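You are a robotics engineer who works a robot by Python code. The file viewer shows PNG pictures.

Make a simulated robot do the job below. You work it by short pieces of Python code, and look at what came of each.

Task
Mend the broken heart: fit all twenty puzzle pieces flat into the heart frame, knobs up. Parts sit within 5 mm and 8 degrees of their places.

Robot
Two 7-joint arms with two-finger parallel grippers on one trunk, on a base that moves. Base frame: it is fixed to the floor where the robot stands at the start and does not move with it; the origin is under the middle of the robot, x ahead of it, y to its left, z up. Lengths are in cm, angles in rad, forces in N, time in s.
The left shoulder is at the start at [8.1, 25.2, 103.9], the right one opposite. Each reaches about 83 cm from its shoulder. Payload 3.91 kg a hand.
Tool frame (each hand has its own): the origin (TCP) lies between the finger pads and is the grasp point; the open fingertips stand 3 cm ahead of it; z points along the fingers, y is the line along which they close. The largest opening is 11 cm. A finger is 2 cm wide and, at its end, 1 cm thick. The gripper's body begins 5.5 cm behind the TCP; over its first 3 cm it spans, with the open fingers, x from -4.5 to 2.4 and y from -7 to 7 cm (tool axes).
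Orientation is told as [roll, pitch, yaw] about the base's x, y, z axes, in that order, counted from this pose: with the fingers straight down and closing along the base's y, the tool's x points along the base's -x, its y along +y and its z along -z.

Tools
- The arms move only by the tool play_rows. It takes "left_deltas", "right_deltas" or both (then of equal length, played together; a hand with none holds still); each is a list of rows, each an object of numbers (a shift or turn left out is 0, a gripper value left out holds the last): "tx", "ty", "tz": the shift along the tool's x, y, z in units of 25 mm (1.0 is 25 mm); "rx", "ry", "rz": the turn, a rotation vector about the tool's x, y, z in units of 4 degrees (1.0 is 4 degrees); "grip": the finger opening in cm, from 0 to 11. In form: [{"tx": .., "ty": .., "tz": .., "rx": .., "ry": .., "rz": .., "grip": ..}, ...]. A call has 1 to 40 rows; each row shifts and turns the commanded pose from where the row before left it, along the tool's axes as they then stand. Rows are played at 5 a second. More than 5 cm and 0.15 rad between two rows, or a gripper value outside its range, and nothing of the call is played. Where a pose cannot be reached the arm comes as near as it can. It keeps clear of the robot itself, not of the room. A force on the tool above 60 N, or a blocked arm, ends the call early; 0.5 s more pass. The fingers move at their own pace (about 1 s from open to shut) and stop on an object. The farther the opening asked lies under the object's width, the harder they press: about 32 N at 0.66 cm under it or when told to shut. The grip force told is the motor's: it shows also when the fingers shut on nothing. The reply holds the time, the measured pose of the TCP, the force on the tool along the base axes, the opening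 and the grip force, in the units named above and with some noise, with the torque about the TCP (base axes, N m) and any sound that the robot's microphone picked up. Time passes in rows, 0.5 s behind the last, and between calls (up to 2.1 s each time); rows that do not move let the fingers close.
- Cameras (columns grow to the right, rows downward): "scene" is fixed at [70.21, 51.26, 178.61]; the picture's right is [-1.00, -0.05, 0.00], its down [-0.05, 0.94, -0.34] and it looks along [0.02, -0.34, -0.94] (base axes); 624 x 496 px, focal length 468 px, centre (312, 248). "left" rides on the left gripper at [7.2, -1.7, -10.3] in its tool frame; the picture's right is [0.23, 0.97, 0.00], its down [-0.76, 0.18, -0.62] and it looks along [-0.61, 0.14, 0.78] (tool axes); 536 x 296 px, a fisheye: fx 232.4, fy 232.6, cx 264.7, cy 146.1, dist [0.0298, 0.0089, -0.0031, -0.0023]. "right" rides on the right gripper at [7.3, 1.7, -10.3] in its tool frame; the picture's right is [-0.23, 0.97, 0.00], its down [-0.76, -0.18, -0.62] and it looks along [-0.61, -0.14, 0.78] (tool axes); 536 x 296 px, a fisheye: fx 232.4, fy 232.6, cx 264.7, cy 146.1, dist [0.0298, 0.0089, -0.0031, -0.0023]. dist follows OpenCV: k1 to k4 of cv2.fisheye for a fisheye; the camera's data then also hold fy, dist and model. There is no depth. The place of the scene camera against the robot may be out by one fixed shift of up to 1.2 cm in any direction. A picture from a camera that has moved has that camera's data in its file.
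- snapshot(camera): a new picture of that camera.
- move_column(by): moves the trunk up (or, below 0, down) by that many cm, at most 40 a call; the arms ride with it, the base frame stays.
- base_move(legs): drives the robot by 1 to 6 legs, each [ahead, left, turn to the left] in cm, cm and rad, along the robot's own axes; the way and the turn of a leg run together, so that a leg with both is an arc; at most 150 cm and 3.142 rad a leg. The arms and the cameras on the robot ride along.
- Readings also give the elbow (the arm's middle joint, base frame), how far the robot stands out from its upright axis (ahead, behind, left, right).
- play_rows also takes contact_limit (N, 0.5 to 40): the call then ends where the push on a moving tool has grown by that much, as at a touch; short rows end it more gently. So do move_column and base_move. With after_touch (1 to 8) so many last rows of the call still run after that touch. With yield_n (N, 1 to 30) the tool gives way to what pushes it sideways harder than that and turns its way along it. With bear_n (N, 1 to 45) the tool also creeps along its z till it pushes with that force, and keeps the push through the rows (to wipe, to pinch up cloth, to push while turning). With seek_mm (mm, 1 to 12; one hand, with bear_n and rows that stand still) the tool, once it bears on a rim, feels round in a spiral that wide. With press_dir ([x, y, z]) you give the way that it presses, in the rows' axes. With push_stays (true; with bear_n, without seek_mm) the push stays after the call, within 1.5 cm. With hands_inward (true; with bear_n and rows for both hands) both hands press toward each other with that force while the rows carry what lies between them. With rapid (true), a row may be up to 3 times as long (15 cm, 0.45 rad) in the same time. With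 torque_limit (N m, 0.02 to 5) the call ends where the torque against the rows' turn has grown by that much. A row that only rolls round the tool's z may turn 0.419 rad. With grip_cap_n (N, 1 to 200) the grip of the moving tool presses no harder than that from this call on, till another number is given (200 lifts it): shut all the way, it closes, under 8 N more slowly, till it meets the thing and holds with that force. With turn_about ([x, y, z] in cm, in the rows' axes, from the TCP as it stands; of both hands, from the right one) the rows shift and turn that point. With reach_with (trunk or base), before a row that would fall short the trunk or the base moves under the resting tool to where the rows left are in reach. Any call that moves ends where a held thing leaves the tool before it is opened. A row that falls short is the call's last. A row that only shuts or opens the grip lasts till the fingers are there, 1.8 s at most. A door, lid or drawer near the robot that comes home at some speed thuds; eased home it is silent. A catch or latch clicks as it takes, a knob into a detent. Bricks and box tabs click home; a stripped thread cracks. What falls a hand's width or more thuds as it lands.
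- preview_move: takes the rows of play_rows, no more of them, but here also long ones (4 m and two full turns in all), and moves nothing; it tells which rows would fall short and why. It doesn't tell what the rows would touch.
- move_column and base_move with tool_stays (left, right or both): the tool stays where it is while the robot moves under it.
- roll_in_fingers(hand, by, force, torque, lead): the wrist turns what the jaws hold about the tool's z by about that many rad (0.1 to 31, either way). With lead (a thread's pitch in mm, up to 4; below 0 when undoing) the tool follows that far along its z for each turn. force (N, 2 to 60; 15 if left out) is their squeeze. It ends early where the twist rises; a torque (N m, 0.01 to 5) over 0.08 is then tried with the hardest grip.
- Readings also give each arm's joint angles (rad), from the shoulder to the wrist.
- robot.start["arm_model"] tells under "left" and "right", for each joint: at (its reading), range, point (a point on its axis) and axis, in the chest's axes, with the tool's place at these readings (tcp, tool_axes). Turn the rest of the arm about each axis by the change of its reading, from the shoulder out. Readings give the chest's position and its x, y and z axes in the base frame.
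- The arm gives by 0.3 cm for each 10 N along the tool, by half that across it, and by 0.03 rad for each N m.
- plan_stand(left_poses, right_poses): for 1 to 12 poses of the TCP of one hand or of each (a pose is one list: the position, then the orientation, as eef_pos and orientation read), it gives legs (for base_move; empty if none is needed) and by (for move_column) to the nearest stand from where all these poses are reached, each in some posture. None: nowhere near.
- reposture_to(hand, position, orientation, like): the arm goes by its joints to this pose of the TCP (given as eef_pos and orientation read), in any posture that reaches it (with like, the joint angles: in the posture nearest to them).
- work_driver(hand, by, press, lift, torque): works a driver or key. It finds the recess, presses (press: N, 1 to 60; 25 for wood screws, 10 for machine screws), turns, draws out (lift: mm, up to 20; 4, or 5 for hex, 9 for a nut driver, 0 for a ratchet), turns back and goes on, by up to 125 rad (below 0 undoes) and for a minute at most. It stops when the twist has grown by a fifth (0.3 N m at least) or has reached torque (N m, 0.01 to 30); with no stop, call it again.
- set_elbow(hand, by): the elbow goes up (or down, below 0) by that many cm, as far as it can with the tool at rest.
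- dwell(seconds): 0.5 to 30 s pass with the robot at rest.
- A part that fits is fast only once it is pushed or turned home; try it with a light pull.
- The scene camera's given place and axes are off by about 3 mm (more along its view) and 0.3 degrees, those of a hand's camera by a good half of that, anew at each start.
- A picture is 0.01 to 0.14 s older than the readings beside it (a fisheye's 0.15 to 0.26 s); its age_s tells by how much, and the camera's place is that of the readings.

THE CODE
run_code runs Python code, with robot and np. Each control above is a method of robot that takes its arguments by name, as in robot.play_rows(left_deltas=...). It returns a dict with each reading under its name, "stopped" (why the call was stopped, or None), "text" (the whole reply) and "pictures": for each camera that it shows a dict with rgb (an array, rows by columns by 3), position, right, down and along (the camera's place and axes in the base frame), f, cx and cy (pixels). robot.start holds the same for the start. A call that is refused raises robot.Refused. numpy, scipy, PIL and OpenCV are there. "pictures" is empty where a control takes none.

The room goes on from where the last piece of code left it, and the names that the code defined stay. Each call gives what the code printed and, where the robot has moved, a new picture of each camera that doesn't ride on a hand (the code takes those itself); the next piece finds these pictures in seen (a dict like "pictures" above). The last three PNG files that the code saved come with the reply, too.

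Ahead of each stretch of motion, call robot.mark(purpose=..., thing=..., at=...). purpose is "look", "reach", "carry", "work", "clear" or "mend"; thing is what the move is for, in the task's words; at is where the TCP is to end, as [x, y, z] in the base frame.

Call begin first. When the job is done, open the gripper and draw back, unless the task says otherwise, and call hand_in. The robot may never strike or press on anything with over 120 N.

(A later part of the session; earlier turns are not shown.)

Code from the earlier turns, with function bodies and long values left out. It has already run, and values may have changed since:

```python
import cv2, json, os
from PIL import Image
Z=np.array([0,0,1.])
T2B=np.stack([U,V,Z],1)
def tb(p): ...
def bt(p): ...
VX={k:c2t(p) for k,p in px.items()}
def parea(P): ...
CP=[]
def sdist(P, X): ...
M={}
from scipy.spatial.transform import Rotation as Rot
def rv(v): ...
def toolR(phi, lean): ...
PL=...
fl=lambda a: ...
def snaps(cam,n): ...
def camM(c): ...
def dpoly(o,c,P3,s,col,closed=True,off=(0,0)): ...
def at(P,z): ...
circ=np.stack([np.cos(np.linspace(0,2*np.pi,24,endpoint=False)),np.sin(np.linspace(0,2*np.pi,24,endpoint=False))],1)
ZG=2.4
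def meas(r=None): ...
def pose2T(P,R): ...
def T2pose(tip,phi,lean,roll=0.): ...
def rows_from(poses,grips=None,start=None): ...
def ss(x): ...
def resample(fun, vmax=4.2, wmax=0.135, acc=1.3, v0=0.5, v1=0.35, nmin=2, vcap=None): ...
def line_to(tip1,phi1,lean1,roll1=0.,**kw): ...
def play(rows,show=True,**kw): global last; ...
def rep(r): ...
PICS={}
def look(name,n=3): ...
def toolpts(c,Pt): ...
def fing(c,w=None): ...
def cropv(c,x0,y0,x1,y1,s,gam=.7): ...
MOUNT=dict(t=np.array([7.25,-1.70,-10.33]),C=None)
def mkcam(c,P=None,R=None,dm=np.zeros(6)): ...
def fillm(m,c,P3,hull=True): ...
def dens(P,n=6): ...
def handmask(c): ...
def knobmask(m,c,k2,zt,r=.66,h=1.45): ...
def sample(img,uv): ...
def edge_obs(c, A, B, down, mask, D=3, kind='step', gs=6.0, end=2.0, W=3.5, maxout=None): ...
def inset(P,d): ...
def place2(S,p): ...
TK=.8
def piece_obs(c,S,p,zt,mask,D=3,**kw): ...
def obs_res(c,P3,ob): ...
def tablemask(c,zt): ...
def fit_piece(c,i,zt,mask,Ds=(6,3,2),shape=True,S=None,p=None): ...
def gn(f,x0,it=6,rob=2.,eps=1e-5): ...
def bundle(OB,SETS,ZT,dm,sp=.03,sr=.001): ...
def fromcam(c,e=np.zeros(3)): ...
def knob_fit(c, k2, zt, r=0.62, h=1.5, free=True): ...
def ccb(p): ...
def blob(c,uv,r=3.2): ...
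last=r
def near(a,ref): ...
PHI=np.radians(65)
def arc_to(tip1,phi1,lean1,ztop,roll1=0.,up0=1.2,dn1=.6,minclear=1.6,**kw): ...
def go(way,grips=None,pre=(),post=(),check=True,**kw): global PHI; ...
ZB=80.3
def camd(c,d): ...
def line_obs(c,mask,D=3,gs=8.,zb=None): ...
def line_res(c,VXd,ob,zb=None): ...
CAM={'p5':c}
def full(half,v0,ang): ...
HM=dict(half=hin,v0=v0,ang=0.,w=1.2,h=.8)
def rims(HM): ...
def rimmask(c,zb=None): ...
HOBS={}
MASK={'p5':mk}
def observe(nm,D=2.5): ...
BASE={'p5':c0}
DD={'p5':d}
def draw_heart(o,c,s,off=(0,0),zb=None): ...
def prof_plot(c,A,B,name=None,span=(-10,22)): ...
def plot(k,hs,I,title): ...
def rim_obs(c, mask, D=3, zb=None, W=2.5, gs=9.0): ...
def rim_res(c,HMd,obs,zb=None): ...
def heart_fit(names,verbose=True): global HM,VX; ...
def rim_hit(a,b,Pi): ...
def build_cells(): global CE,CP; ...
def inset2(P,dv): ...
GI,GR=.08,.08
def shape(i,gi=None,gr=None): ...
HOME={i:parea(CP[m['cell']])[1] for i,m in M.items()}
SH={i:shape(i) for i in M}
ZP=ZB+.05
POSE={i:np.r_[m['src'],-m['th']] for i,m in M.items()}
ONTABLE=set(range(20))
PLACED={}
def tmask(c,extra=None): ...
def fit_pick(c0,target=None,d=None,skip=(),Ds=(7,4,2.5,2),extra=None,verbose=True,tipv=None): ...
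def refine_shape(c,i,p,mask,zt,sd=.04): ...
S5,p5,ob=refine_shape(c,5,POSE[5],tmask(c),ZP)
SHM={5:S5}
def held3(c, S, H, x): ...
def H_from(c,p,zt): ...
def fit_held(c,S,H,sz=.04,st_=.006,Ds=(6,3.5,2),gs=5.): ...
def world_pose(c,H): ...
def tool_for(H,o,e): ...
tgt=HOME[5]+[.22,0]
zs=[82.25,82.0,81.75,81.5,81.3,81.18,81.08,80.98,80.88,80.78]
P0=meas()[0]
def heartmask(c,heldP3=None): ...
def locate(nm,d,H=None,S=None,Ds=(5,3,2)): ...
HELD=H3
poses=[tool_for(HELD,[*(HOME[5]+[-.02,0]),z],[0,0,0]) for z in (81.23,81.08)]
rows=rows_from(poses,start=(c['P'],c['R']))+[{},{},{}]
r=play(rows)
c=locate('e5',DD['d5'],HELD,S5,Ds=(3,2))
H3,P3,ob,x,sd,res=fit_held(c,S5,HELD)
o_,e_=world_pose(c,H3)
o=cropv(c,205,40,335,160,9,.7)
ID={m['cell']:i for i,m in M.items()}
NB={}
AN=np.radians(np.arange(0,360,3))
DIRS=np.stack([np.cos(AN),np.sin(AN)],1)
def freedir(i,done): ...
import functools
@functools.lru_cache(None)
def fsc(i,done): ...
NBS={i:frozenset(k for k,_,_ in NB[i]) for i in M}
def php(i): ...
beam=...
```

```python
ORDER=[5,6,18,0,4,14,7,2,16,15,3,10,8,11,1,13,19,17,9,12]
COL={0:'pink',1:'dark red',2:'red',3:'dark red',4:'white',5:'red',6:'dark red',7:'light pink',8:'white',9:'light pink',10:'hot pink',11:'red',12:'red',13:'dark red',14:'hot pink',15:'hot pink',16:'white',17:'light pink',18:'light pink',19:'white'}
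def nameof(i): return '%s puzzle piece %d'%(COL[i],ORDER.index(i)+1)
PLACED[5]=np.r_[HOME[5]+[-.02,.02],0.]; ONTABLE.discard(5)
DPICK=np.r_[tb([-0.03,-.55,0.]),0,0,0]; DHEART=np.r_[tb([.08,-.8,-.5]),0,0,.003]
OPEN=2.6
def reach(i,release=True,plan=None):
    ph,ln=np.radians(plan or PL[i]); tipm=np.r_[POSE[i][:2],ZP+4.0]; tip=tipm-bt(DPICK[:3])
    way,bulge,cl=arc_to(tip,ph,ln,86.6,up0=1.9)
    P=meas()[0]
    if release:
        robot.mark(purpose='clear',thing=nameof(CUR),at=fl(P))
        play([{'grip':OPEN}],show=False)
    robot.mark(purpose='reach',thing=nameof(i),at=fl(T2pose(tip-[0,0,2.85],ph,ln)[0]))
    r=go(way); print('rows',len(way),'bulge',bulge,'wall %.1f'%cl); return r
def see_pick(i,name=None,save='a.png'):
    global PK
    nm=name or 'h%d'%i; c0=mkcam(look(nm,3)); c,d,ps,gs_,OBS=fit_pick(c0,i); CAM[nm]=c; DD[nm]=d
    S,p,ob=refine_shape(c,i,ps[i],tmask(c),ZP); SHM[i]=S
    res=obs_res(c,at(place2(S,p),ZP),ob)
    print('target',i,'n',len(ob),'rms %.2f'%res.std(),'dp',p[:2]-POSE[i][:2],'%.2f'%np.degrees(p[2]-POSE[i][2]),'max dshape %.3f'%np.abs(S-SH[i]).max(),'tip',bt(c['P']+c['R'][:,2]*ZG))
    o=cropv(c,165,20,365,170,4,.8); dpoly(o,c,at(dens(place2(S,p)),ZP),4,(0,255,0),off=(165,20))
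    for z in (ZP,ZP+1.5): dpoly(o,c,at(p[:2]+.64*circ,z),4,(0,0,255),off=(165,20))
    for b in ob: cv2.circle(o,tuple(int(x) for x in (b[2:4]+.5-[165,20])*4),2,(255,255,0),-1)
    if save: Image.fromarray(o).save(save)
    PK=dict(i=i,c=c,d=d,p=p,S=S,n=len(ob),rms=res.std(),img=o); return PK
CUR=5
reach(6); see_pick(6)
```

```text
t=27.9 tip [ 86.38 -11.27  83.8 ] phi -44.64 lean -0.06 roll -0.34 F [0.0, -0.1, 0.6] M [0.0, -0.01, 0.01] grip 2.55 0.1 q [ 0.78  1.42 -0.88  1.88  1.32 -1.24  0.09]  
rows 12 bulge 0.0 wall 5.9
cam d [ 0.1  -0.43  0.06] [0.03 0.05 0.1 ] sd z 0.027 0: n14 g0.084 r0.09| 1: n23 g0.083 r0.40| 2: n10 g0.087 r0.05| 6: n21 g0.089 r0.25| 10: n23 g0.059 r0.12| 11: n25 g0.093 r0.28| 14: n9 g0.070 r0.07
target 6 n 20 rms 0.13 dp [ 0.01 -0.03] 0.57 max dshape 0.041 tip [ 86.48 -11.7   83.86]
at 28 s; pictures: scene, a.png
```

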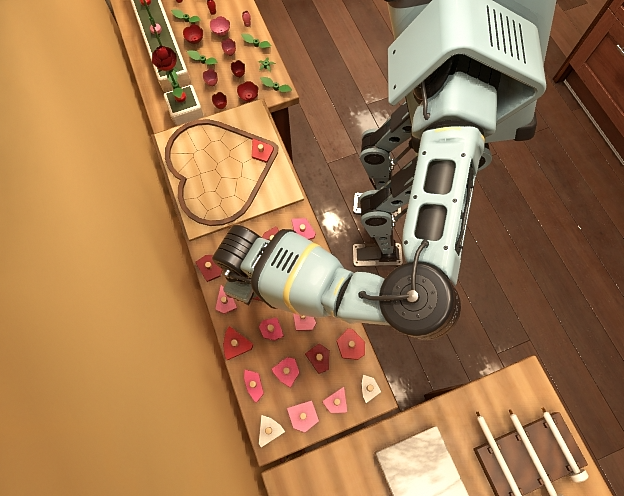

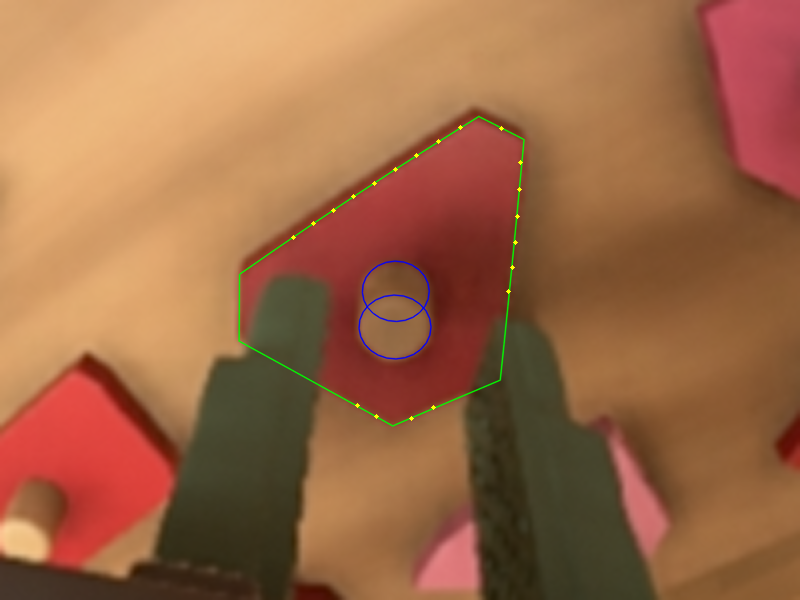

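```python
LF=3.39
def grasp(plan=None,gap=.17):
    global HELD,CUR
    i,c,p=PK['i'],PK['c'],PK['p']; ph,ln=np.radians(plan or PL[i]); xo=.35*min(1,ln/.25)
    R=toolR(ph,ln); k=R@np.array([xo,0,2.8]); P=at(p[:2],0)[0]-k; P[2]=ZP+LF*np.cos(ln)+np.sin(ln)+gap
    P0,R0_=c['P'],c['R']; w=Rot.from_matrix(R0_.T@R).as_rotvec(); dz=P0[2]-P[2]
    fr=[.25,.62,.9,1.] if dz>2 else [.35,.8,1.]; poses=[]
    for k_,f_ in enumerate(fr):
        h=min(1,.7+.3*k_); poses.append((np.r_[P0[:2]+(P[:2]-P0[:2])*h,P0[2]-dz*f_],R0_@rv(w*h)))
    r=play(rows_from(poses,start=(P0,R0_))+[{},{'grip':0}]); CUR=i
    HELD=H_from(dict(P=P,R=R),p,ZP); print('mean F',r.get('left_mean force'))
    return r
def see_held(i,nm):
    global HELD
    c=mkcam(look(nm,3)); H,P3,ob,x,sd,res=fit_held(c,SHM[i],HELD,sz=.08); print('held',H[0],'change',x[:3],np.degrees(x[3:]),'n',len(ob),'rms %.2f'%res.std()); return c,H,P3,ob
r=grasp()
c,H,P3,ob=see_held(6,'g6')
cg,dg,*_=fit_pick(c,skip=(6,),d=PK['d'],Ds=(4,2.5,2)); print('piece top below TCP',cg['P'][2]-ZP,bt(cg['P']),PK['p'])
o=cropv(c,205,30,335,160,7,.7); dpoly(o,c,dens(P3),7,(0,255,0),off=(205,30))
for b in ob: cv2.circle(o,tuple(int(x) for x in (b[2:4]+.5-[205,30])*7),3,(255,255,0),-1)
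Image.fromarray(o).save('a.png')
```

```text
t=29.5 tip [ 86.65 -11.42  81.57] phi -44.98 lean -0.06 roll 0.23 F [-0.3, 0.4, -0.5] M [-0.02, -0.02, -0.02] grip 1.13 32.0 q [ 0.77  1.38 -0.9   1.84  1.27 -1.22  0.09]  
mean F [0.49, 0.07, -0.09]
held [0.03 0.01 3.35] change [-0.03 -0.02  0.21] [-0.2   0.03  0.13] n 26 rms 0.18
cam d [ 0.01 -0.46 -0.17] [ 0.07 -0.03  0.17] sd z 0.023 0: n16 g0.076 r0.10| 1: n25 g0.084 r0.47| 2: n9 g0.087 r0.02| 7: n6 g0.095 r0.16| 10: n25 g0.056 r0.16| 11: n27 g0.087 r0.24| 14: n7 g0.077 r0.09
piece top below TCP 3.446309561736868 [ 86.64 -11.9   83.8 ] [ 86.62 -11.9   -1.79]
at 30 s; pictures: scene, a.png
```

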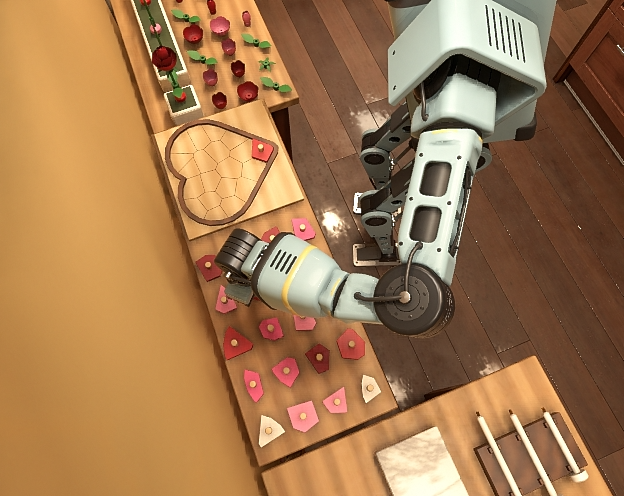

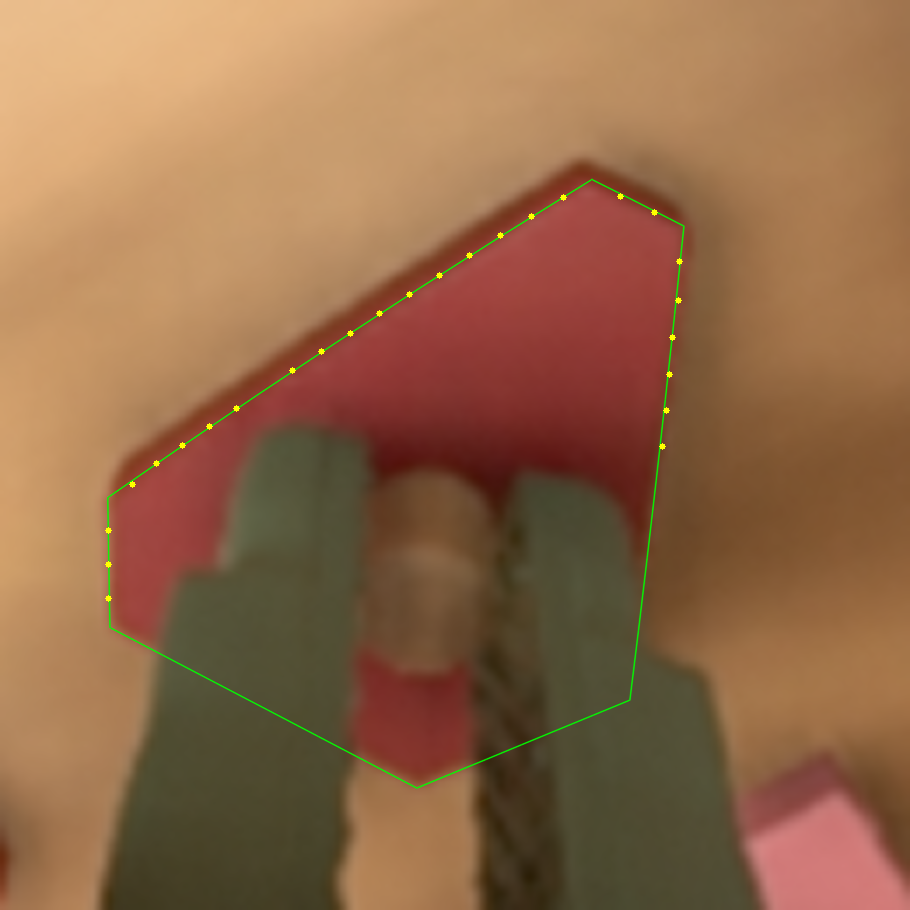

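```python
import re
CMD=dict(R=meas()[1],n=1)
def play(rows,show=True,**kw):
    global last
    r=robot.play_rows(left_deltas=rows,**kw); last=r; k=len(rows)
    if r['stopped']:
        m=re.search(r'row (\d+)',str(r['stopped'])); k=int(m.group(1))-1 if m else 0
    for row in rows[:k]: CMD['R']=CMD['R']@rv(np.radians(4)*np.array([row.get(a,0) for a in ('rx','ry','rz')]))
    e=Rot.from_matrix(CMD['R'].T@meas()[1]).as_rotvec()
    if np.linalg.norm(e)>.03: CMD['R']=meas()[1]; CMD['n']=1; print('resync',e)
    elif k>6: CMD['n']=min(CMD['n']+1,8); CMD['R']=CMD['R']@rv(e/CMD['n'])
    if show: rep(r)
    return r
def go(way,grips=None,pre=(),post=(),check=True,**kw):
    global PHI
    rows=list(pre)+rows_from([T2pose(*w) for w in way],grips,start=(meas()[0],CMD['R']))+list(post)
    assert len(rows)<=40,len(rows)
    if check:
        tx=robot.preview_move(left_deltas=rows)['text']
        if 'every row is in reach' not in tx: print('PREVIEW:',tx); raise RuntimeError('reach')
    r=play(rows,**kw); PHI=near(pose2T(*meas())[1],way[-1][1]); print('   off target',pose2T(*meas())[0]-way[-1][0]); return r
ZC=81.25   # top of a held piece when it stands on the board, in the model frame
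def carry(i):
    fd,sc=freedir(i,set(PLACED)); off=fd*.1*(sc>.1)
    P,R=tool_for(HELD,[*(HOME[i]+off),ZC+1.7],[0,0,0]); Pf=tool_for(HELD,[*HOME[i],ZC],[0,0,0])[0]
    tip,ph,ln,ro=pose2T(P-DHEART[:3],rv(-DHEART[3:])@R); ph=near(ph,PHI+(0-PK['p'][2]+np.pi)%(2*np.pi)-np.pi if 0 else PHI+near(-PK['p'][2],M[i]['th'] if i!=19 else 0))
    way,bulge,cl=arc_to(tip,ph,ln,tip[2]+2.2,roll1=ro,up0=1.5,dn1=.9)
    robot.mark(purpose='carry',thing=nameof(i),at=fl(Pf-DHEART[:3]))
    r=go(way); print('rows',len(way),'bulge',bulge,'wall %.1f'%cl); return r
def placed_obs(c,i,mask,D=2):
    # free edges of a placed piece (no placed neighbour, no rim) are steps against the board
    P=at(place2(SHM[i],PLACED[i]),ZB+TK); ob=[]
    for e in range(len(P)):
        k=NB[i][e][0]
        if k==-1 or k in PLACED: continue
        ob+=[[e]+o for o in edge_obs(c,P[e],P[(e+1)%len(P)],-Z*TK,mask,D,W=2.5)]
    return np.array(ob).reshape(-1,7)
def see_place(i,nm=None,save='a.png',d=None):
    global HELD,PC
    nm=nm or 'p%d'%i; look(nm,3); c=locate(nm,DHEART if d is None else d,HELD,SHM[i],Ds=(7,4,2.5,2) if d is None else (3,2))
    H,P3,ob,x,sd,res=fit_held(c,SHM[i],HELD,sz=.02,Ds=(4,2.5,2)); o_,e_=world_pose(c,H)
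    print('held',H[0],'change',x[:3],np.degrees(x[3:]),'n',len(ob),'rms %.2f'%res.std(),'| off home',o_[:2]-HOME[i],'z %.2f'%o_[2],np.degrees(e_))
    o=cropv(c,140,0,400,185,5,.7); draw_heart(o,c,5,(140,0)); dpoly(o,c,dens(P3),5,(0,255,0),off=(140,0))
    for k,p in PLACED.items(): dpoly(o,c,at(dens(place2(SHM[k],p)),ZB+TK),5,(255,255,255),off=(140,0))
    for b in np.r_[ob[:,:7],HOBS[nm][0]]: cv2.circle(o,tuple(int(x) for x in (b[2:4]+.5-[140,0])*5),2,(255,255,0),-1)
    if save: Image.fromarray(o).save(save)
    PC=dict(c=c,H=H,o=o_,e=e_,nm=nm,n=len(ob),rms=res.std(),x=x,img=o); return PC
HELD=(H[0]+(H[0]-MOUNT['t'])*(.07/13.7),H[1])
carry(6); _=see_place(6)
```

```text
t=33.3 tip [ 78.02 -44.48  84.46] phi 57.63 lean 0.11 roll -0.29 F [-0.4, -0.6, 0.0] M [-0.01, 0.01, 0.01] grip 1.13 31.7 q [ 1.07  0.53 -1.04  1.88  0.93 -1.8   2.52]  
   off target [-0.43  0.01 -0.01]
rows 17 bulge 0.0 wall 5.9
p6 d [ 0.13 -1.04 -0.2 ] [ 0.27 -0.11  0.43] sd [0.005, 0.006, 0.012] lines 73 0.23 rim 63
held [0.1  0.06 3.34] change [-0.09 -0.07  0.08] [-0.9  -0.08 -1.86] n 27 rms 0.41 | off home [-0.36 -0.28] z 83.32 [ 0.13 -2.24 -0.76]
at 33 s; pictures: scene, a.png
```

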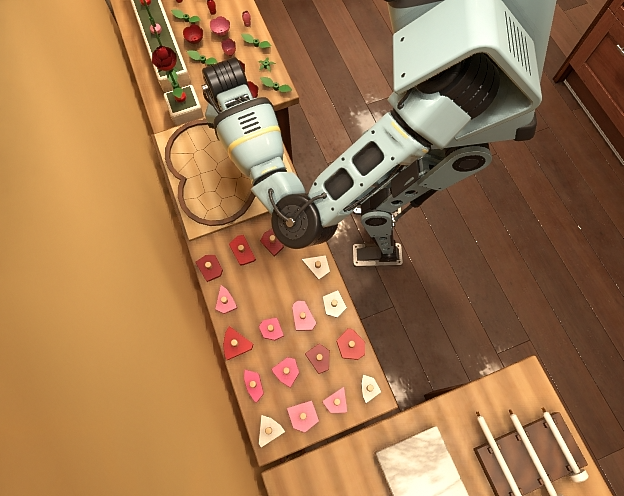

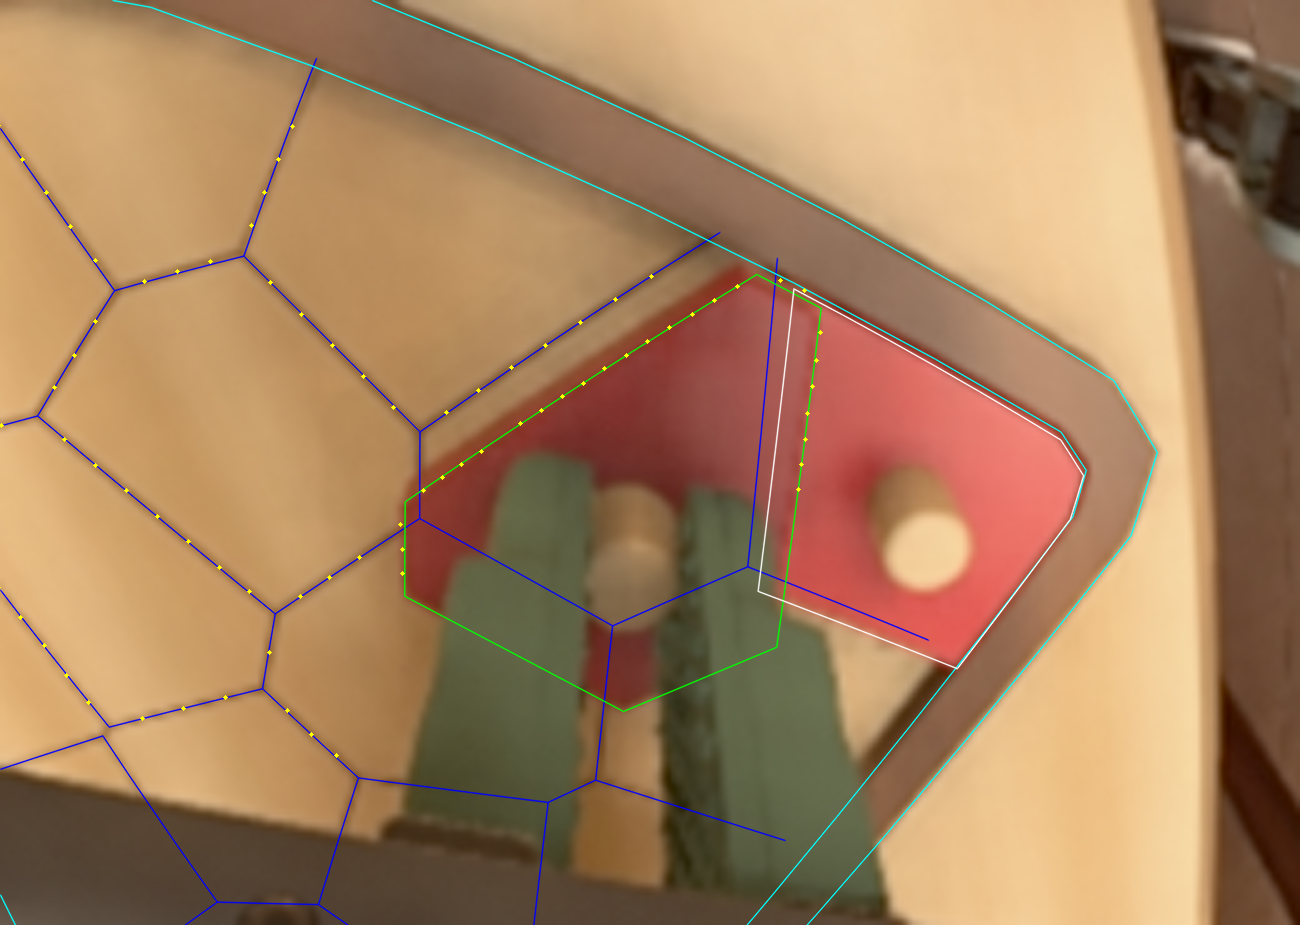

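```python
HN=['p5','d5','p6']
for k in range(2):
    for nm in HN: observe(nm,2)
    heart_fit(HN)
def rebuild():
    # new cells; measured outlines are re-centred on them
    global SH,HOME
    old=dict(HOME); build_cells(); HOME={i:parea(CP[m['cell']])[1] for i,m in M.items()}; SH={i:shape(i) for i in M}
    for i in PLACED: PLACED[i][:2]+=HOME[i]-old[i]
    print('home moved up to %.3f'%max(np.linalg.norm(HOME[i]-old[i]) for i in M))
rebuild()
# outline and hold of piece 6 again, with the refitted cell
c,d,ps,gs_,OBS=fit_pick(mkcam(PICS['h6']),6,d=DD['h6'],Ds=(3,2)); S,p,ob=refine_shape(c,6,ps[6],tmask(c),ZP); print(S-SH[6]); SHM[6]=S
cg=mkcam(PICS['g6']); cgm,dg,*_=fit_pick(cg,skip=(6,),d=d,Ds=(4,2.5,2)); Hs=H_from(cgm,p,ZP); print(Hs[0])
for sz in (.3,.02):
    H,P3,ob,x,sd,res=fit_held(cg,S,Hs,sz=sz,st_=.003,Ds=(4,2.5,2)); print(H[0],x,res.std())
HELD=H; c=CAM['p6']; P3=held3(c,S,HELD,np.zeros(6))[1]
o=cropv(c,200,35,380,160,7,.8); draw_heart(o,c,7,(200,35)); dpoly(o,c,dens(P3),7,(0,255,0),off=(200,35)); dpoly(o,c,at(dens(place2(SHM[5],PLACED[5])),ZB+TK),7,(255,255,255),off=(200,35))
kq,e=knob_fit(c,PLACED[5][:2],ZB+TK,r=.65,h=1.5,free=False); print('knob 5',kq,e,HOME[5])
for z in (ZB+TK,ZB+TK+1.5): dpoly(o,c,at(PLACED[5][:2]+.65*circ,z),7,(0,0,255),off=(200,35))
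Image.fromarray(o).save('a.png'); print(world_pose(c,HELD),HOME[6])
```

```text
p5 d [ 0.18 -0.72 -0.48] [-0.14 -0.09  0.21] lines 71 0.03 rim 82 0.45
d5 d [ 0.01 -0.82 -0.54] [-0.19 -0.1   0.26] lines 68 0.03 rim 79 0.36
p6 d [ 0.15 -1.03 -0.18] [0.15 0.   0.38] lines 73 0.04 rim 63 0.40
v0 -43.158 ang 0.17 w 1.127 h 0.698 scene rms 0.08 0.16 40 38
p5 d [ 0.18 -0.72 -0.48] [-0.12 -0.09  0.21] lines 71 0.03 rim 81 0.44
d5 d [ 0.01 -0.82 -0.54] [-0.17 -0.09  0.26] lines 68 0.03 rim 80 0.35
p6 d [ 0.15 -1.03 -0.18] [0.15 0.01 0.38] lines 71 0.04 rim 61 0.33
v0 -43.159 ang 0.17 w 1.127 h 0.700 scene rms 0.08 0.16 40 38
home moved up to 0.041
cam d [ 0.1  -0.42  0.07] [-0.03 -0.06  0.1 ] sd z 0.027 0: n14 g0.083 r0.12| 1: n24 g0.077 r0.41| 2: n10 g0.088 r0.05| 6: n21 g0.080 r0.25| 10: n23 g0.059 r0.12| 11: n25 g0.075 r0.09| 14: n9 g0.073 r0.04
[[ 0.03 -0.  ]
 [-0.    0.  ]
 [-0.   -0.  ]
 [ 0.   -0.03]
 [-0.02 -0.01]
 [-0.01  0.04]]
cam d [ 0.01 -0.45 -0.17] [-0.08 -0.2   0.13] sd z 0.022 0: n15 g0.068 r0.11| 1: n24 g0.072 r0.26| 2: n9 g0.087 r0.03| 7: n6 g0.086 r0.08| 10: n26 g0.061 r0.17| 11: n27 g0.072 r0.12| 14: n7 g0.078 r0.08
[-0.   -0.05  3.45]
[0.03 0.02 3.37] [-0.07  0.01  0.08 -0.    0.    0.  ] 0.2054882437949996
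[0.01 0.02 3.44] [-0.06  0.03  0.01 -0.    0.    0.  ] 0.22191252757195126
knob 5 [ 74.25 -43.45   0.65   1.5 ] 0.2142952477297453 [ 74.24 -43.5 ]
(array([ 78.16, -45.51,  83.25]), array([-0.  , -0.01,  0.  ])) [ 78.42 -45.28]
at 33 s; pictures: a.png
```

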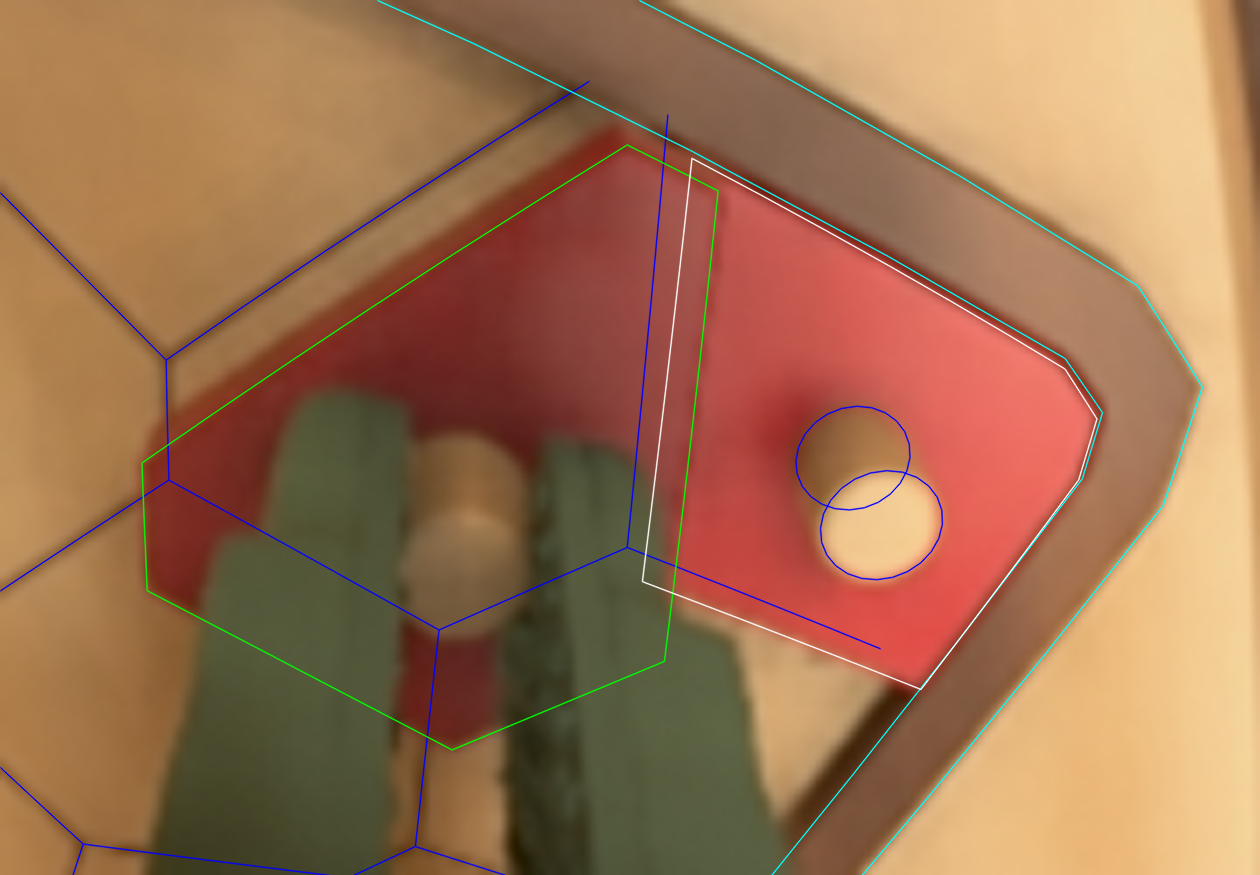

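```python
def insert(i,c,bias=(0,0),lim=3.):
    o_,e_=world_pose(c,HELD); fd,sc=freedir(i,set(PLACED)); off=fd*min(.16,.09/max(sc,.3))*(sc>.1); home=HOME[i]+bias
    h0=o_[2]-ZC; steps=[(h,1) for h in ([1.75] if h0>2.3 else [])+[1.3,.98,.7]]+[(.45,.8),(.27,.3),(.15,0),(.04,0),(-.07,0),(-.18,0),(-.29,0)]
    poses=[tool_for(HELD,[*(home+off*k),ZC+h],[e_[0]*.3,e_[1]*.3,0]) for h,k in steps if h<h0-.1]
    r=play(rows_from(poses,start=(c['P'],c['R'])),contact_limit=lim); return r
def verify(i,nm,d,save='a.png',upd=False):
    global PC
    look(nm,3); c=locate(nm,d,HELD,SHM[i],Ds=(4,2.5,2)); o_,e_=world_pose(c,HELD); P3=held3(c,SHM[i],HELD,np.zeros(6))[1]
    H,_,ob,x,sd,res=fit_held(c,SHM[i],HELD,sz=.01,st_=.001,Ds=(2,)); r0=obs_res(c,P3,ob)
    print('  off home',o_[:2]-HOME[i],'height %.2f'%(o_[2]-ZC),'angles',np.degrees(e_),'| hold check: n %d median %.2f px'%(len(ob),np.median(np.abs(r0))))
    o=cropv(c,165,10,385,175,4,.7); draw_heart(o,c,4,(165,10)); dpoly(o,c,dens(P3),4,(0,255,0),off=(165,10))
    for k,p in PLACED.items(): dpoly(o,c,at(dens(place2(SHM[k],p)),ZB+TK+.08),4,(255,255,255),off=(165,10))
    raw=cropv(c,165,10,385,175,4,.7)
    if save: Image.fromarray(np.hstack([o,raw])).save(save)
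    PC=dict(c=c,o=o_,e=e_,nm=nm,hold=np.median(np.abs(r0)),img=o,raw=raw); return PC
r=insert(6,CAM['p6']); _=verify(6,'d6',DD['p6'])
```

```text
t=35.7 tip [ 78.58 -44.26  82.76] phi 57.52 lean 0.06 roll 0.23 F [-0.6, -0.1, -0.3] M [0.01, -0.01, 0.02] grip 1.13 31.9 q [ 1.05  0.53 -1.04  1.84  0.91 -1.76  2.48] STOP: stopped in row 9 (left hand): the force on the tool changed by as much as was asked; the commanded pose now lies on the row's line, as far along as the tool got 
d6 d [ 0.01 -1.06 -0.49] [ 0.12 -0.05  0.34] sd [0.004, 0.005, 0.009] lines 63 0.03 rim 66
  off home [ 0.14 -0.04] height -0.01 angles [ 0.01 -0.03 -0.03] | hold check: n 26 median 0.91 px
at 36 s; pictures: scene, a.png
```

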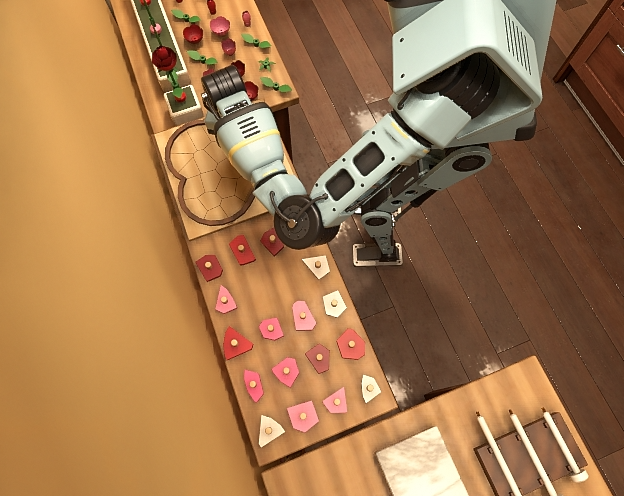

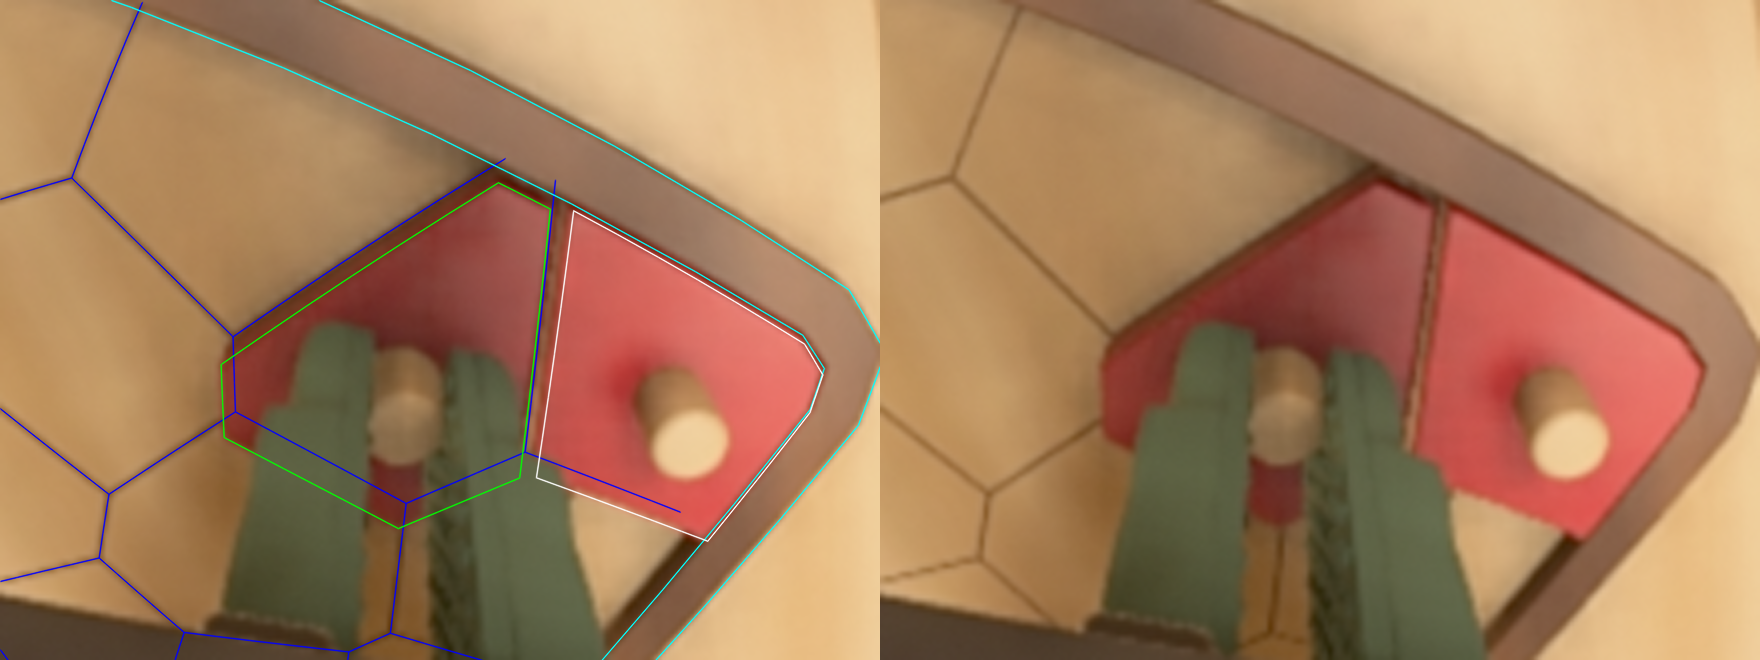

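```python
def nudge(i,c,bias=(0,0),gain=1.,extra=.03,dz=-.03):
    o_,e_=world_pose(c,HELD); dv=HOME[i]+bias-o_[:2]; dv=dv*gain+extra*dv/np.linalg.norm(dv)
    pose=tool_for(HELD,[*(o_[:2]+dv),o_[2]+dz],[e_[0],e_[1],0]); print('  nudge',dv,'%.2f deg'%np.degrees(-e_[2]))
    r=play(rows_from([pose],start=(c['P'],c['R']))+[{}]); return r
def look(name,n=3):
    _,ps=snaps('left',n+1); c=dict(ps[-1]); c['rgb']=np.mean([p['rgb'].astype(np.float32) for p in ps[1:]],0)
    mv=np.linalg.norm(ps[0]['position']-ps[-1]['position']); a,b=[cv2.GaussianBlur(p['rgb'][:140,120:420].astype(np.float32),(0,0),1) for p in (ps[0],ps[-1])]
    df=np.percentile(np.abs(a-b),99.5)
    if mv>.015 or df>4: print('  (settling: %.3f cm, diff %.1f)'%(mv,df))
    c['P'],c['R']=meas(); c['grip']=last['left_grip_width']; c['q']=last['left_joint angles']; PICS[name]=c; return c
r=nudge(6,PC['c'],bias=(-.02,-.01)); _=verify(6,'e6',DD['d6'])
```

```text
nudge [-0.19  0.03] 0.03 deg
t=36.2 tip [ 78.41 -44.29  82.74] phi 57.52 lean 0.06 roll 0.23 F [0.1, 0.4, -0.4] M [0.01, 0.01, -0.02] grip 1.13 31.8 q [ 1.05  0.53 -1.05  1.84  0.91 -1.76  2.49]  
  (settling: 0.000 cm, diff 4.2)
e6 d [ 0.12 -1.07 -0.46] [ 0.12 -0.03  0.37] sd [0.004, 0.005, 0.009] lines 63 0.03 rim 65
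  off home [ 0.08 -0.07] height -0.01 angles [ 0.02 -0.02  0.01] | hold check: n 26 median 0.65 px
at 36 s; pictures: scene, a.png
```

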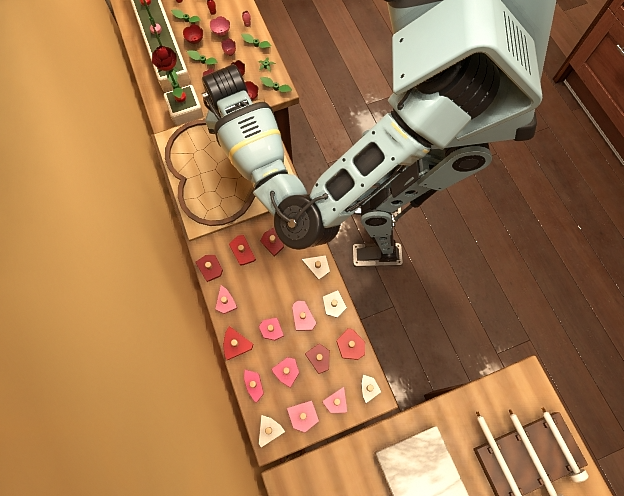

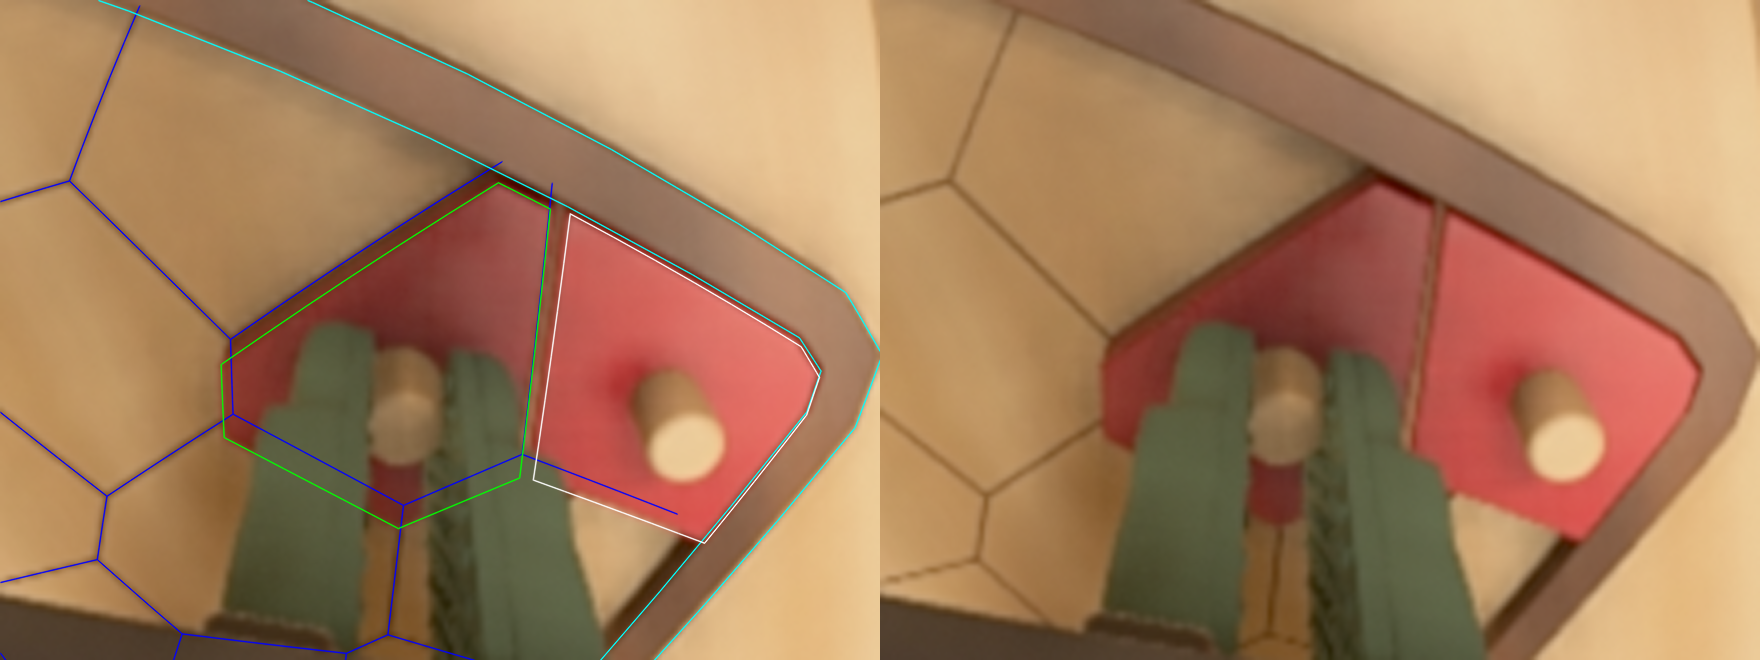

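```python
_=verify(6,'e6b',DD['e6'],save=None); print(PICS['e6b']['age_s'],PICS['e6b']['position'],PICS['e6']['position'])
last=robot.dwell(seconds=.5); rep(last)
_=verify(6,'e6c',DD['e6']); print(PICS['e6c']['position'])
```

```text
(settling: 0.000 cm, diff 24.0)
e6b d [ 0.12 -1.07 -0.46] [ 0.12 -0.03  0.38] sd [0.004, 0.005, 0.009] lines 63 0.03 rim 65
  off home [ 0.08 -0.07] height -0.01 angles [ 0.02 -0.02  0.01] | hold check: n 26 median 0.68 px
0.205 [ 90.48 -15.05  95.46] [ 90.48 -15.05  95.46]
t=36.7 tip [ 78.42 -44.28  82.74] phi 57.52 lean 0.06 roll 0.23 F [0.2, 0.1, -0.1] M [0.04, 0.02, 0.01] grip 1.13 32.3 q [ 1.05  0.53 -1.05  1.84  0.91 -1.76  2.48]  
e6c d [-0.06 -1.07 -0.46] [ 0.13 -0.03  0.34] sd [0.004, 0.005, 0.01] lines 62 0.04 rim 67
  off home [-0.08 -0.06] height -0.01 angles [ 0.03 -0.02 -0.02] | hold check: n 24 median 1.64 px
[ 90.49 -15.03  95.46]
at 37 s; pictures: scene, a.png
```

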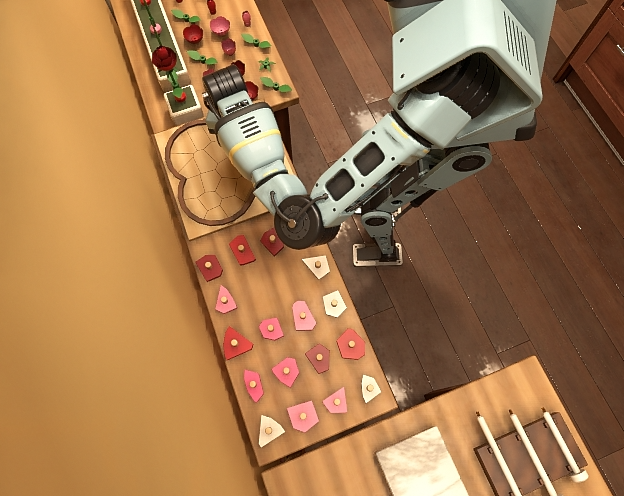

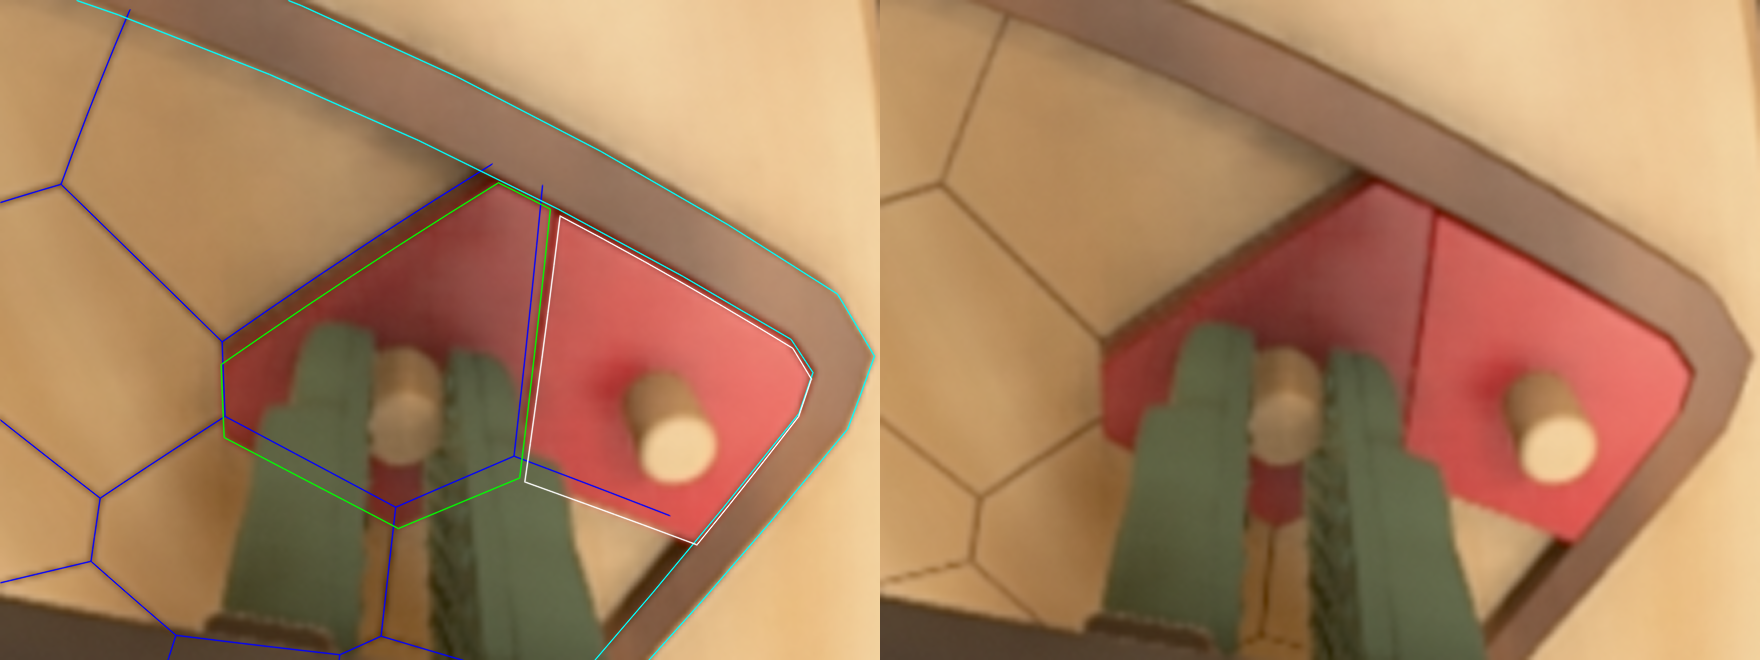

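```python
PLACED[6]=np.r_[PC['o'][:2],PC['e'][2]]; ONTABLE.discard(6)
HN=['d5','d6','e6c']
for k in range(2):
    for nm in HN: observe(nm,2)
    heart_fit(HN)
pl={i:p.copy() for i,p in PLACED.items()}; rebuild()
DPICK=np.r_[tb([-0.03,-.48,-.12]),0,0,.002]; DHEART=np.r_[tb([0,-.95,-.5]),0,0,.005]
def rest():
    global last
    last=robot.dwell(seconds=.5)
def look(name,n=3):
    c,_=snaps('left',n); c['P'],c['R']=meas(); c['grip']=last['left_grip_width']; c['q']=last['left_joint angles']; PICS[name]=c; return c
def fit_pick(c0,target=None,d=None,skip=(),Ds=(7,4,2.5,2),extra=None,verbose=True,sz=.12,sxy=1.,sr=.004):
    d=DPICK.copy() if d is None else d.copy(); tp=bt(c0['P']+c0['R'][:,2]*3)[:2]
    ids=[i for i in ONTABLE if i not in skip and np.linalg.norm(POSE[i][:2]-tp)<19]
    ps={i:POSE[i].copy() for i in ids}; gs_={i:0. for i in ids}; d0=d.copy(); use=[]; OBS={}; sd=np.zeros(6)
    for D in Ds:
        c=camd(c0,d); mk=tmask(c,extra)
        OBS={i:piece_obs(c,inset(SH[i],gs_[i]),ps[i],ZP,mk,D) for i in ids}; use=[i for i in ids if len(OBS[i])>=4]
        if not use: break
        def f(x):
            cc=camd(c0,x[:6]); out=[(x[:2]-d0[:2])/sxy,[(x[2]-d0[2])/sz],(x[3:6]-d0[3:])/sr]
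            for k,i in enumerate(use):
                q=x[6+4*k:10+4*k]; ob=OBS[i]
                out+=[obs_res(cc,at(place2(inset(SH[i],q[3]),q[:3]),ZP),ob)*np.minimum(ob[:,6],4),(q[:3]-POSE[i])/[.05,.05,.03],[q[3]/.012]]
            return np.concatenate(out)
        x,res,sd=gn(f,np.r_[d,np.concatenate([np.r_[ps[i],gs_[i]] for i in use])],it=3); d=x[:6]
        for k,i in enumerate(use): ps[i]=x[6+4*k:9+4*k]; gs_[i]=x[9+4*k]
    c=camd(c0,d)
    if verbose: print('  cam d',bt(d[:3]),np.degrees(d[3:]),'sd z %.3f'%sd[2],'|'.join('%d:n%d g%.3f r%.2f'%(i,len(OBS[i]),GI+gs_[i],obs_res(c,at(place2(inset(SH[i],gs_[i]),ps[i]),ZP),OBS[i]).std()) for i in use))
    return c,d,ps,gs_,OBS
def hold(i,nm=None):
    global HELD,GIMG
    nm=nm or 'g%d'%i; c=mkcam(look(nm,3)); m=np.zeros((296,536),np.uint8); P3=held3(c,SHM[i],HELD,np.zeros(6))[1]; fillm(m,c,np.r_[P3,P3-Z*TK])
    cm,d,*_=fit_pick(c,skip=(i,),d=PK['d'],Ds=(3,2),extra=m,sz=.06,sxy=.08,sr=.002); Hs=H_from(cm,PK['p'],ZP)
    H,P3,ob,x,sd,res=fit_held(c,SHM[i],Hs,sz=.03,st_=.003,Ds=(4,2.5,2)); print('  held',H[0],'planned',HELD[0],'change',x[:3],np.degrees(x[3:]),'n',len(ob),'rms %.2f'%res.std())
    HELD=H; GIMG=cropv(c,165,20,365,170,4,.8); dpoly(GIMG,c,dens(P3),4,(0,255,0),off=(165,20))
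    for b in ob: cv2.circle(GIMG,tuple(int(x) for x in (b[2:4]+.5-[165,20])*4),2,(255,255,0),-1)
    return len(ob),res.std(),x
def pick(i,release=True):
    reach(i,release); rest(); see_pick(i,save=None)
    assert PK['n']>=12 and PK['rms']<.3 and np.linalg.norm(PK['p'][:2]-POSE[i][:2])<.25,'pick picture'
    r=grasp(); n,rms,x=hold(i); Image.fromarray(np.hstack([PK['img'],GIMG])).save('a.png')
    assert 1.0<r['left_grip_width']<1.35 and n>=10 and rms<.35 and np.abs(x[:2]).max()<.25,'grasp'
def over(i):
    carry(i); rest(); verify(i,'p%d'%i,DHEART,save='b.png',Ds=(7,4,2.5,2))
def verify(i,nm,d,save='a.png',Ds=(4,2.5,2)):
    global PC
    look(nm,3); c=locate(nm,d,HELD,SHM[i],Ds=Ds); o_,e_=world_pose(c,HELD); P3=held3(c,SHM[i],HELD,np.zeros(6))[1]
    H,_,ob,x,sd,res=fit_held(c,SHM[i],HELD,sz=.01,st_=.001,Ds=(2,)); r0=obs_res(c,P3,ob)
    print('  off home',o_[:2]-HOME[i],'height %.2f'%(o_[2]-ZC),'angles',np.degrees(e_),'| hold check: n %d median %.2f px'%(len(ob),np.median(np.abs(r0))))
    o=cropv(c,155,10,375,175,3.5,.7); raw=o.copy(); draw_heart(o,c,3.5,(155,10)); dpoly(o,c,dens(P3),3.5,(0,255,0),off=(155,10))
    for k,p in PLACED.items(): dpoly(o,c,at(dens(place2(SHM[k],p)),ZB+TK+.08),3.5,(255,255,255),off=(155,10))
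    if save: Image.fromarray(np.hstack([o,raw])).save(save)
    PC=dict(c=c,o=o_,e=e_,nm=nm,hold=np.median(np.abs(r0)),img=o,raw=raw); return PC
pick(18); over(18)
```

```text
d5 d [ 0.   -0.81 -0.55] [-0.14 -0.11  0.21] lines 68 0.03 rim 79 0.36
d6 d [ 0.   -1.06 -0.47] [ 0.05 -0.01  0.32] lines 63 0.02 rim 66 0.30
e6c d [-0.06 -1.07 -0.45] [0.07 0.01 0.33] lines 62 0.03 rim 67 0.35
v0 -43.155 ang 0.11 w 1.130 h 0.708 scene rms 0.08 0.17 40 38
d5 d [-0.   -0.81 -0.55] [-0.12 -0.1   0.2 ] lines 68 0.03 rim 81 0.36
d6 d [ 0.   -1.06 -0.47] [ 0.05 -0.    0.32] lines 63 0.02 rim 68 0.31
e6c d [-0.06 -1.07 -0.44] [0.08 0.01 0.33] lines 62 0.03 rim 70 0.35
v0 -43.154 ang 0.11 w 1.130 h 0.709 scene rms 0.08 0.18 40 38
home moved up to 0.019
t=41.5 tip [86.63 16.14 84.37] phi 54.94 lean -0.11 roll -0.29 F [-0.4, -0.2, -1.1] M [-0.02, -0.03, -0.01] grip 2.65 0.1 q [ 0.66  1.72 -1.11  1.31  1.98 -0.9   0.88]  
   off target [ 0.   -0.18 -0.1 ]
rows 19 bulge 0.0 wall 5.5
  cam d [-0.04 -0.34 -0.16] [-0.36 -0.03  0.21] sd z 0.033 14:n6 g0.080 r0.13|15:n16 g0.064 r0.06|16:n18 g0.055 r0.07|17:n28 g0.068 r0.41|18:n24 g0.091 r0.10|19:n14 g0.071 r0.10
target 18 n 24 rms 0.05 dp [0.01 0.  ] -0.16 max dshape 0.033 tip [86.59 15.8  84.24]
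t=43.5 tip [86.72 16.38 81.48] phi 54.88 lean 0.40 roll 0.40 F [-0.1, -0.8, 0.0] M [-0.01, 0.03, 0.01] grip 1.15 32.1 q [ 0.65  1.66 -1.12  1.26  1.94 -0.88  0.88]  
mean F [-0.15, 0.13, 0.35]
  cam d [-0.08 -0.42 -0.1 ] [-0.45 -0.03  0.24] sd z 0.029 14:n8 g0.079 r0.10|15:n19 g0.065 r0.07|16:n21 g0.054 r0.09|17:n31 g0.071 r0.48|19:n18 g0.070 r0.09
  held [ 0.11 -0.    3.46] planned [0.   0.   3.56] change [ 0.05  0.   -0.03] [-0.07  0.01 -0.04] n 30 rms 0.12
t=48.1 tip [ 77.79 -38.62  84.79] phi -75.01 lean -0.00 roll 0.11 F [-0.4, 0.7, -0.1] M [0.01, 0.0, -0.02] grip 1.15 31.3 q [ 1.04  0.72 -1.04  2.02  1.   -1.74  0.2 ]  
   off target [-0.02  0.23  0.28]
rows 21 bulge 0.0 wall 5.4
p18 d [ 0.06 -0.76 -0.33] [-0.18 -0.12  0.08] sd [0.006, 0.008, 0.014] lines 56 0.06 rim 77
  off home [0.09 0.44] height 2.14 angles [-0.28  0.08 -0.45] | hold check: n 30 median 0.16 px
at 49 s; pictures: scene, a.png, b.png
```

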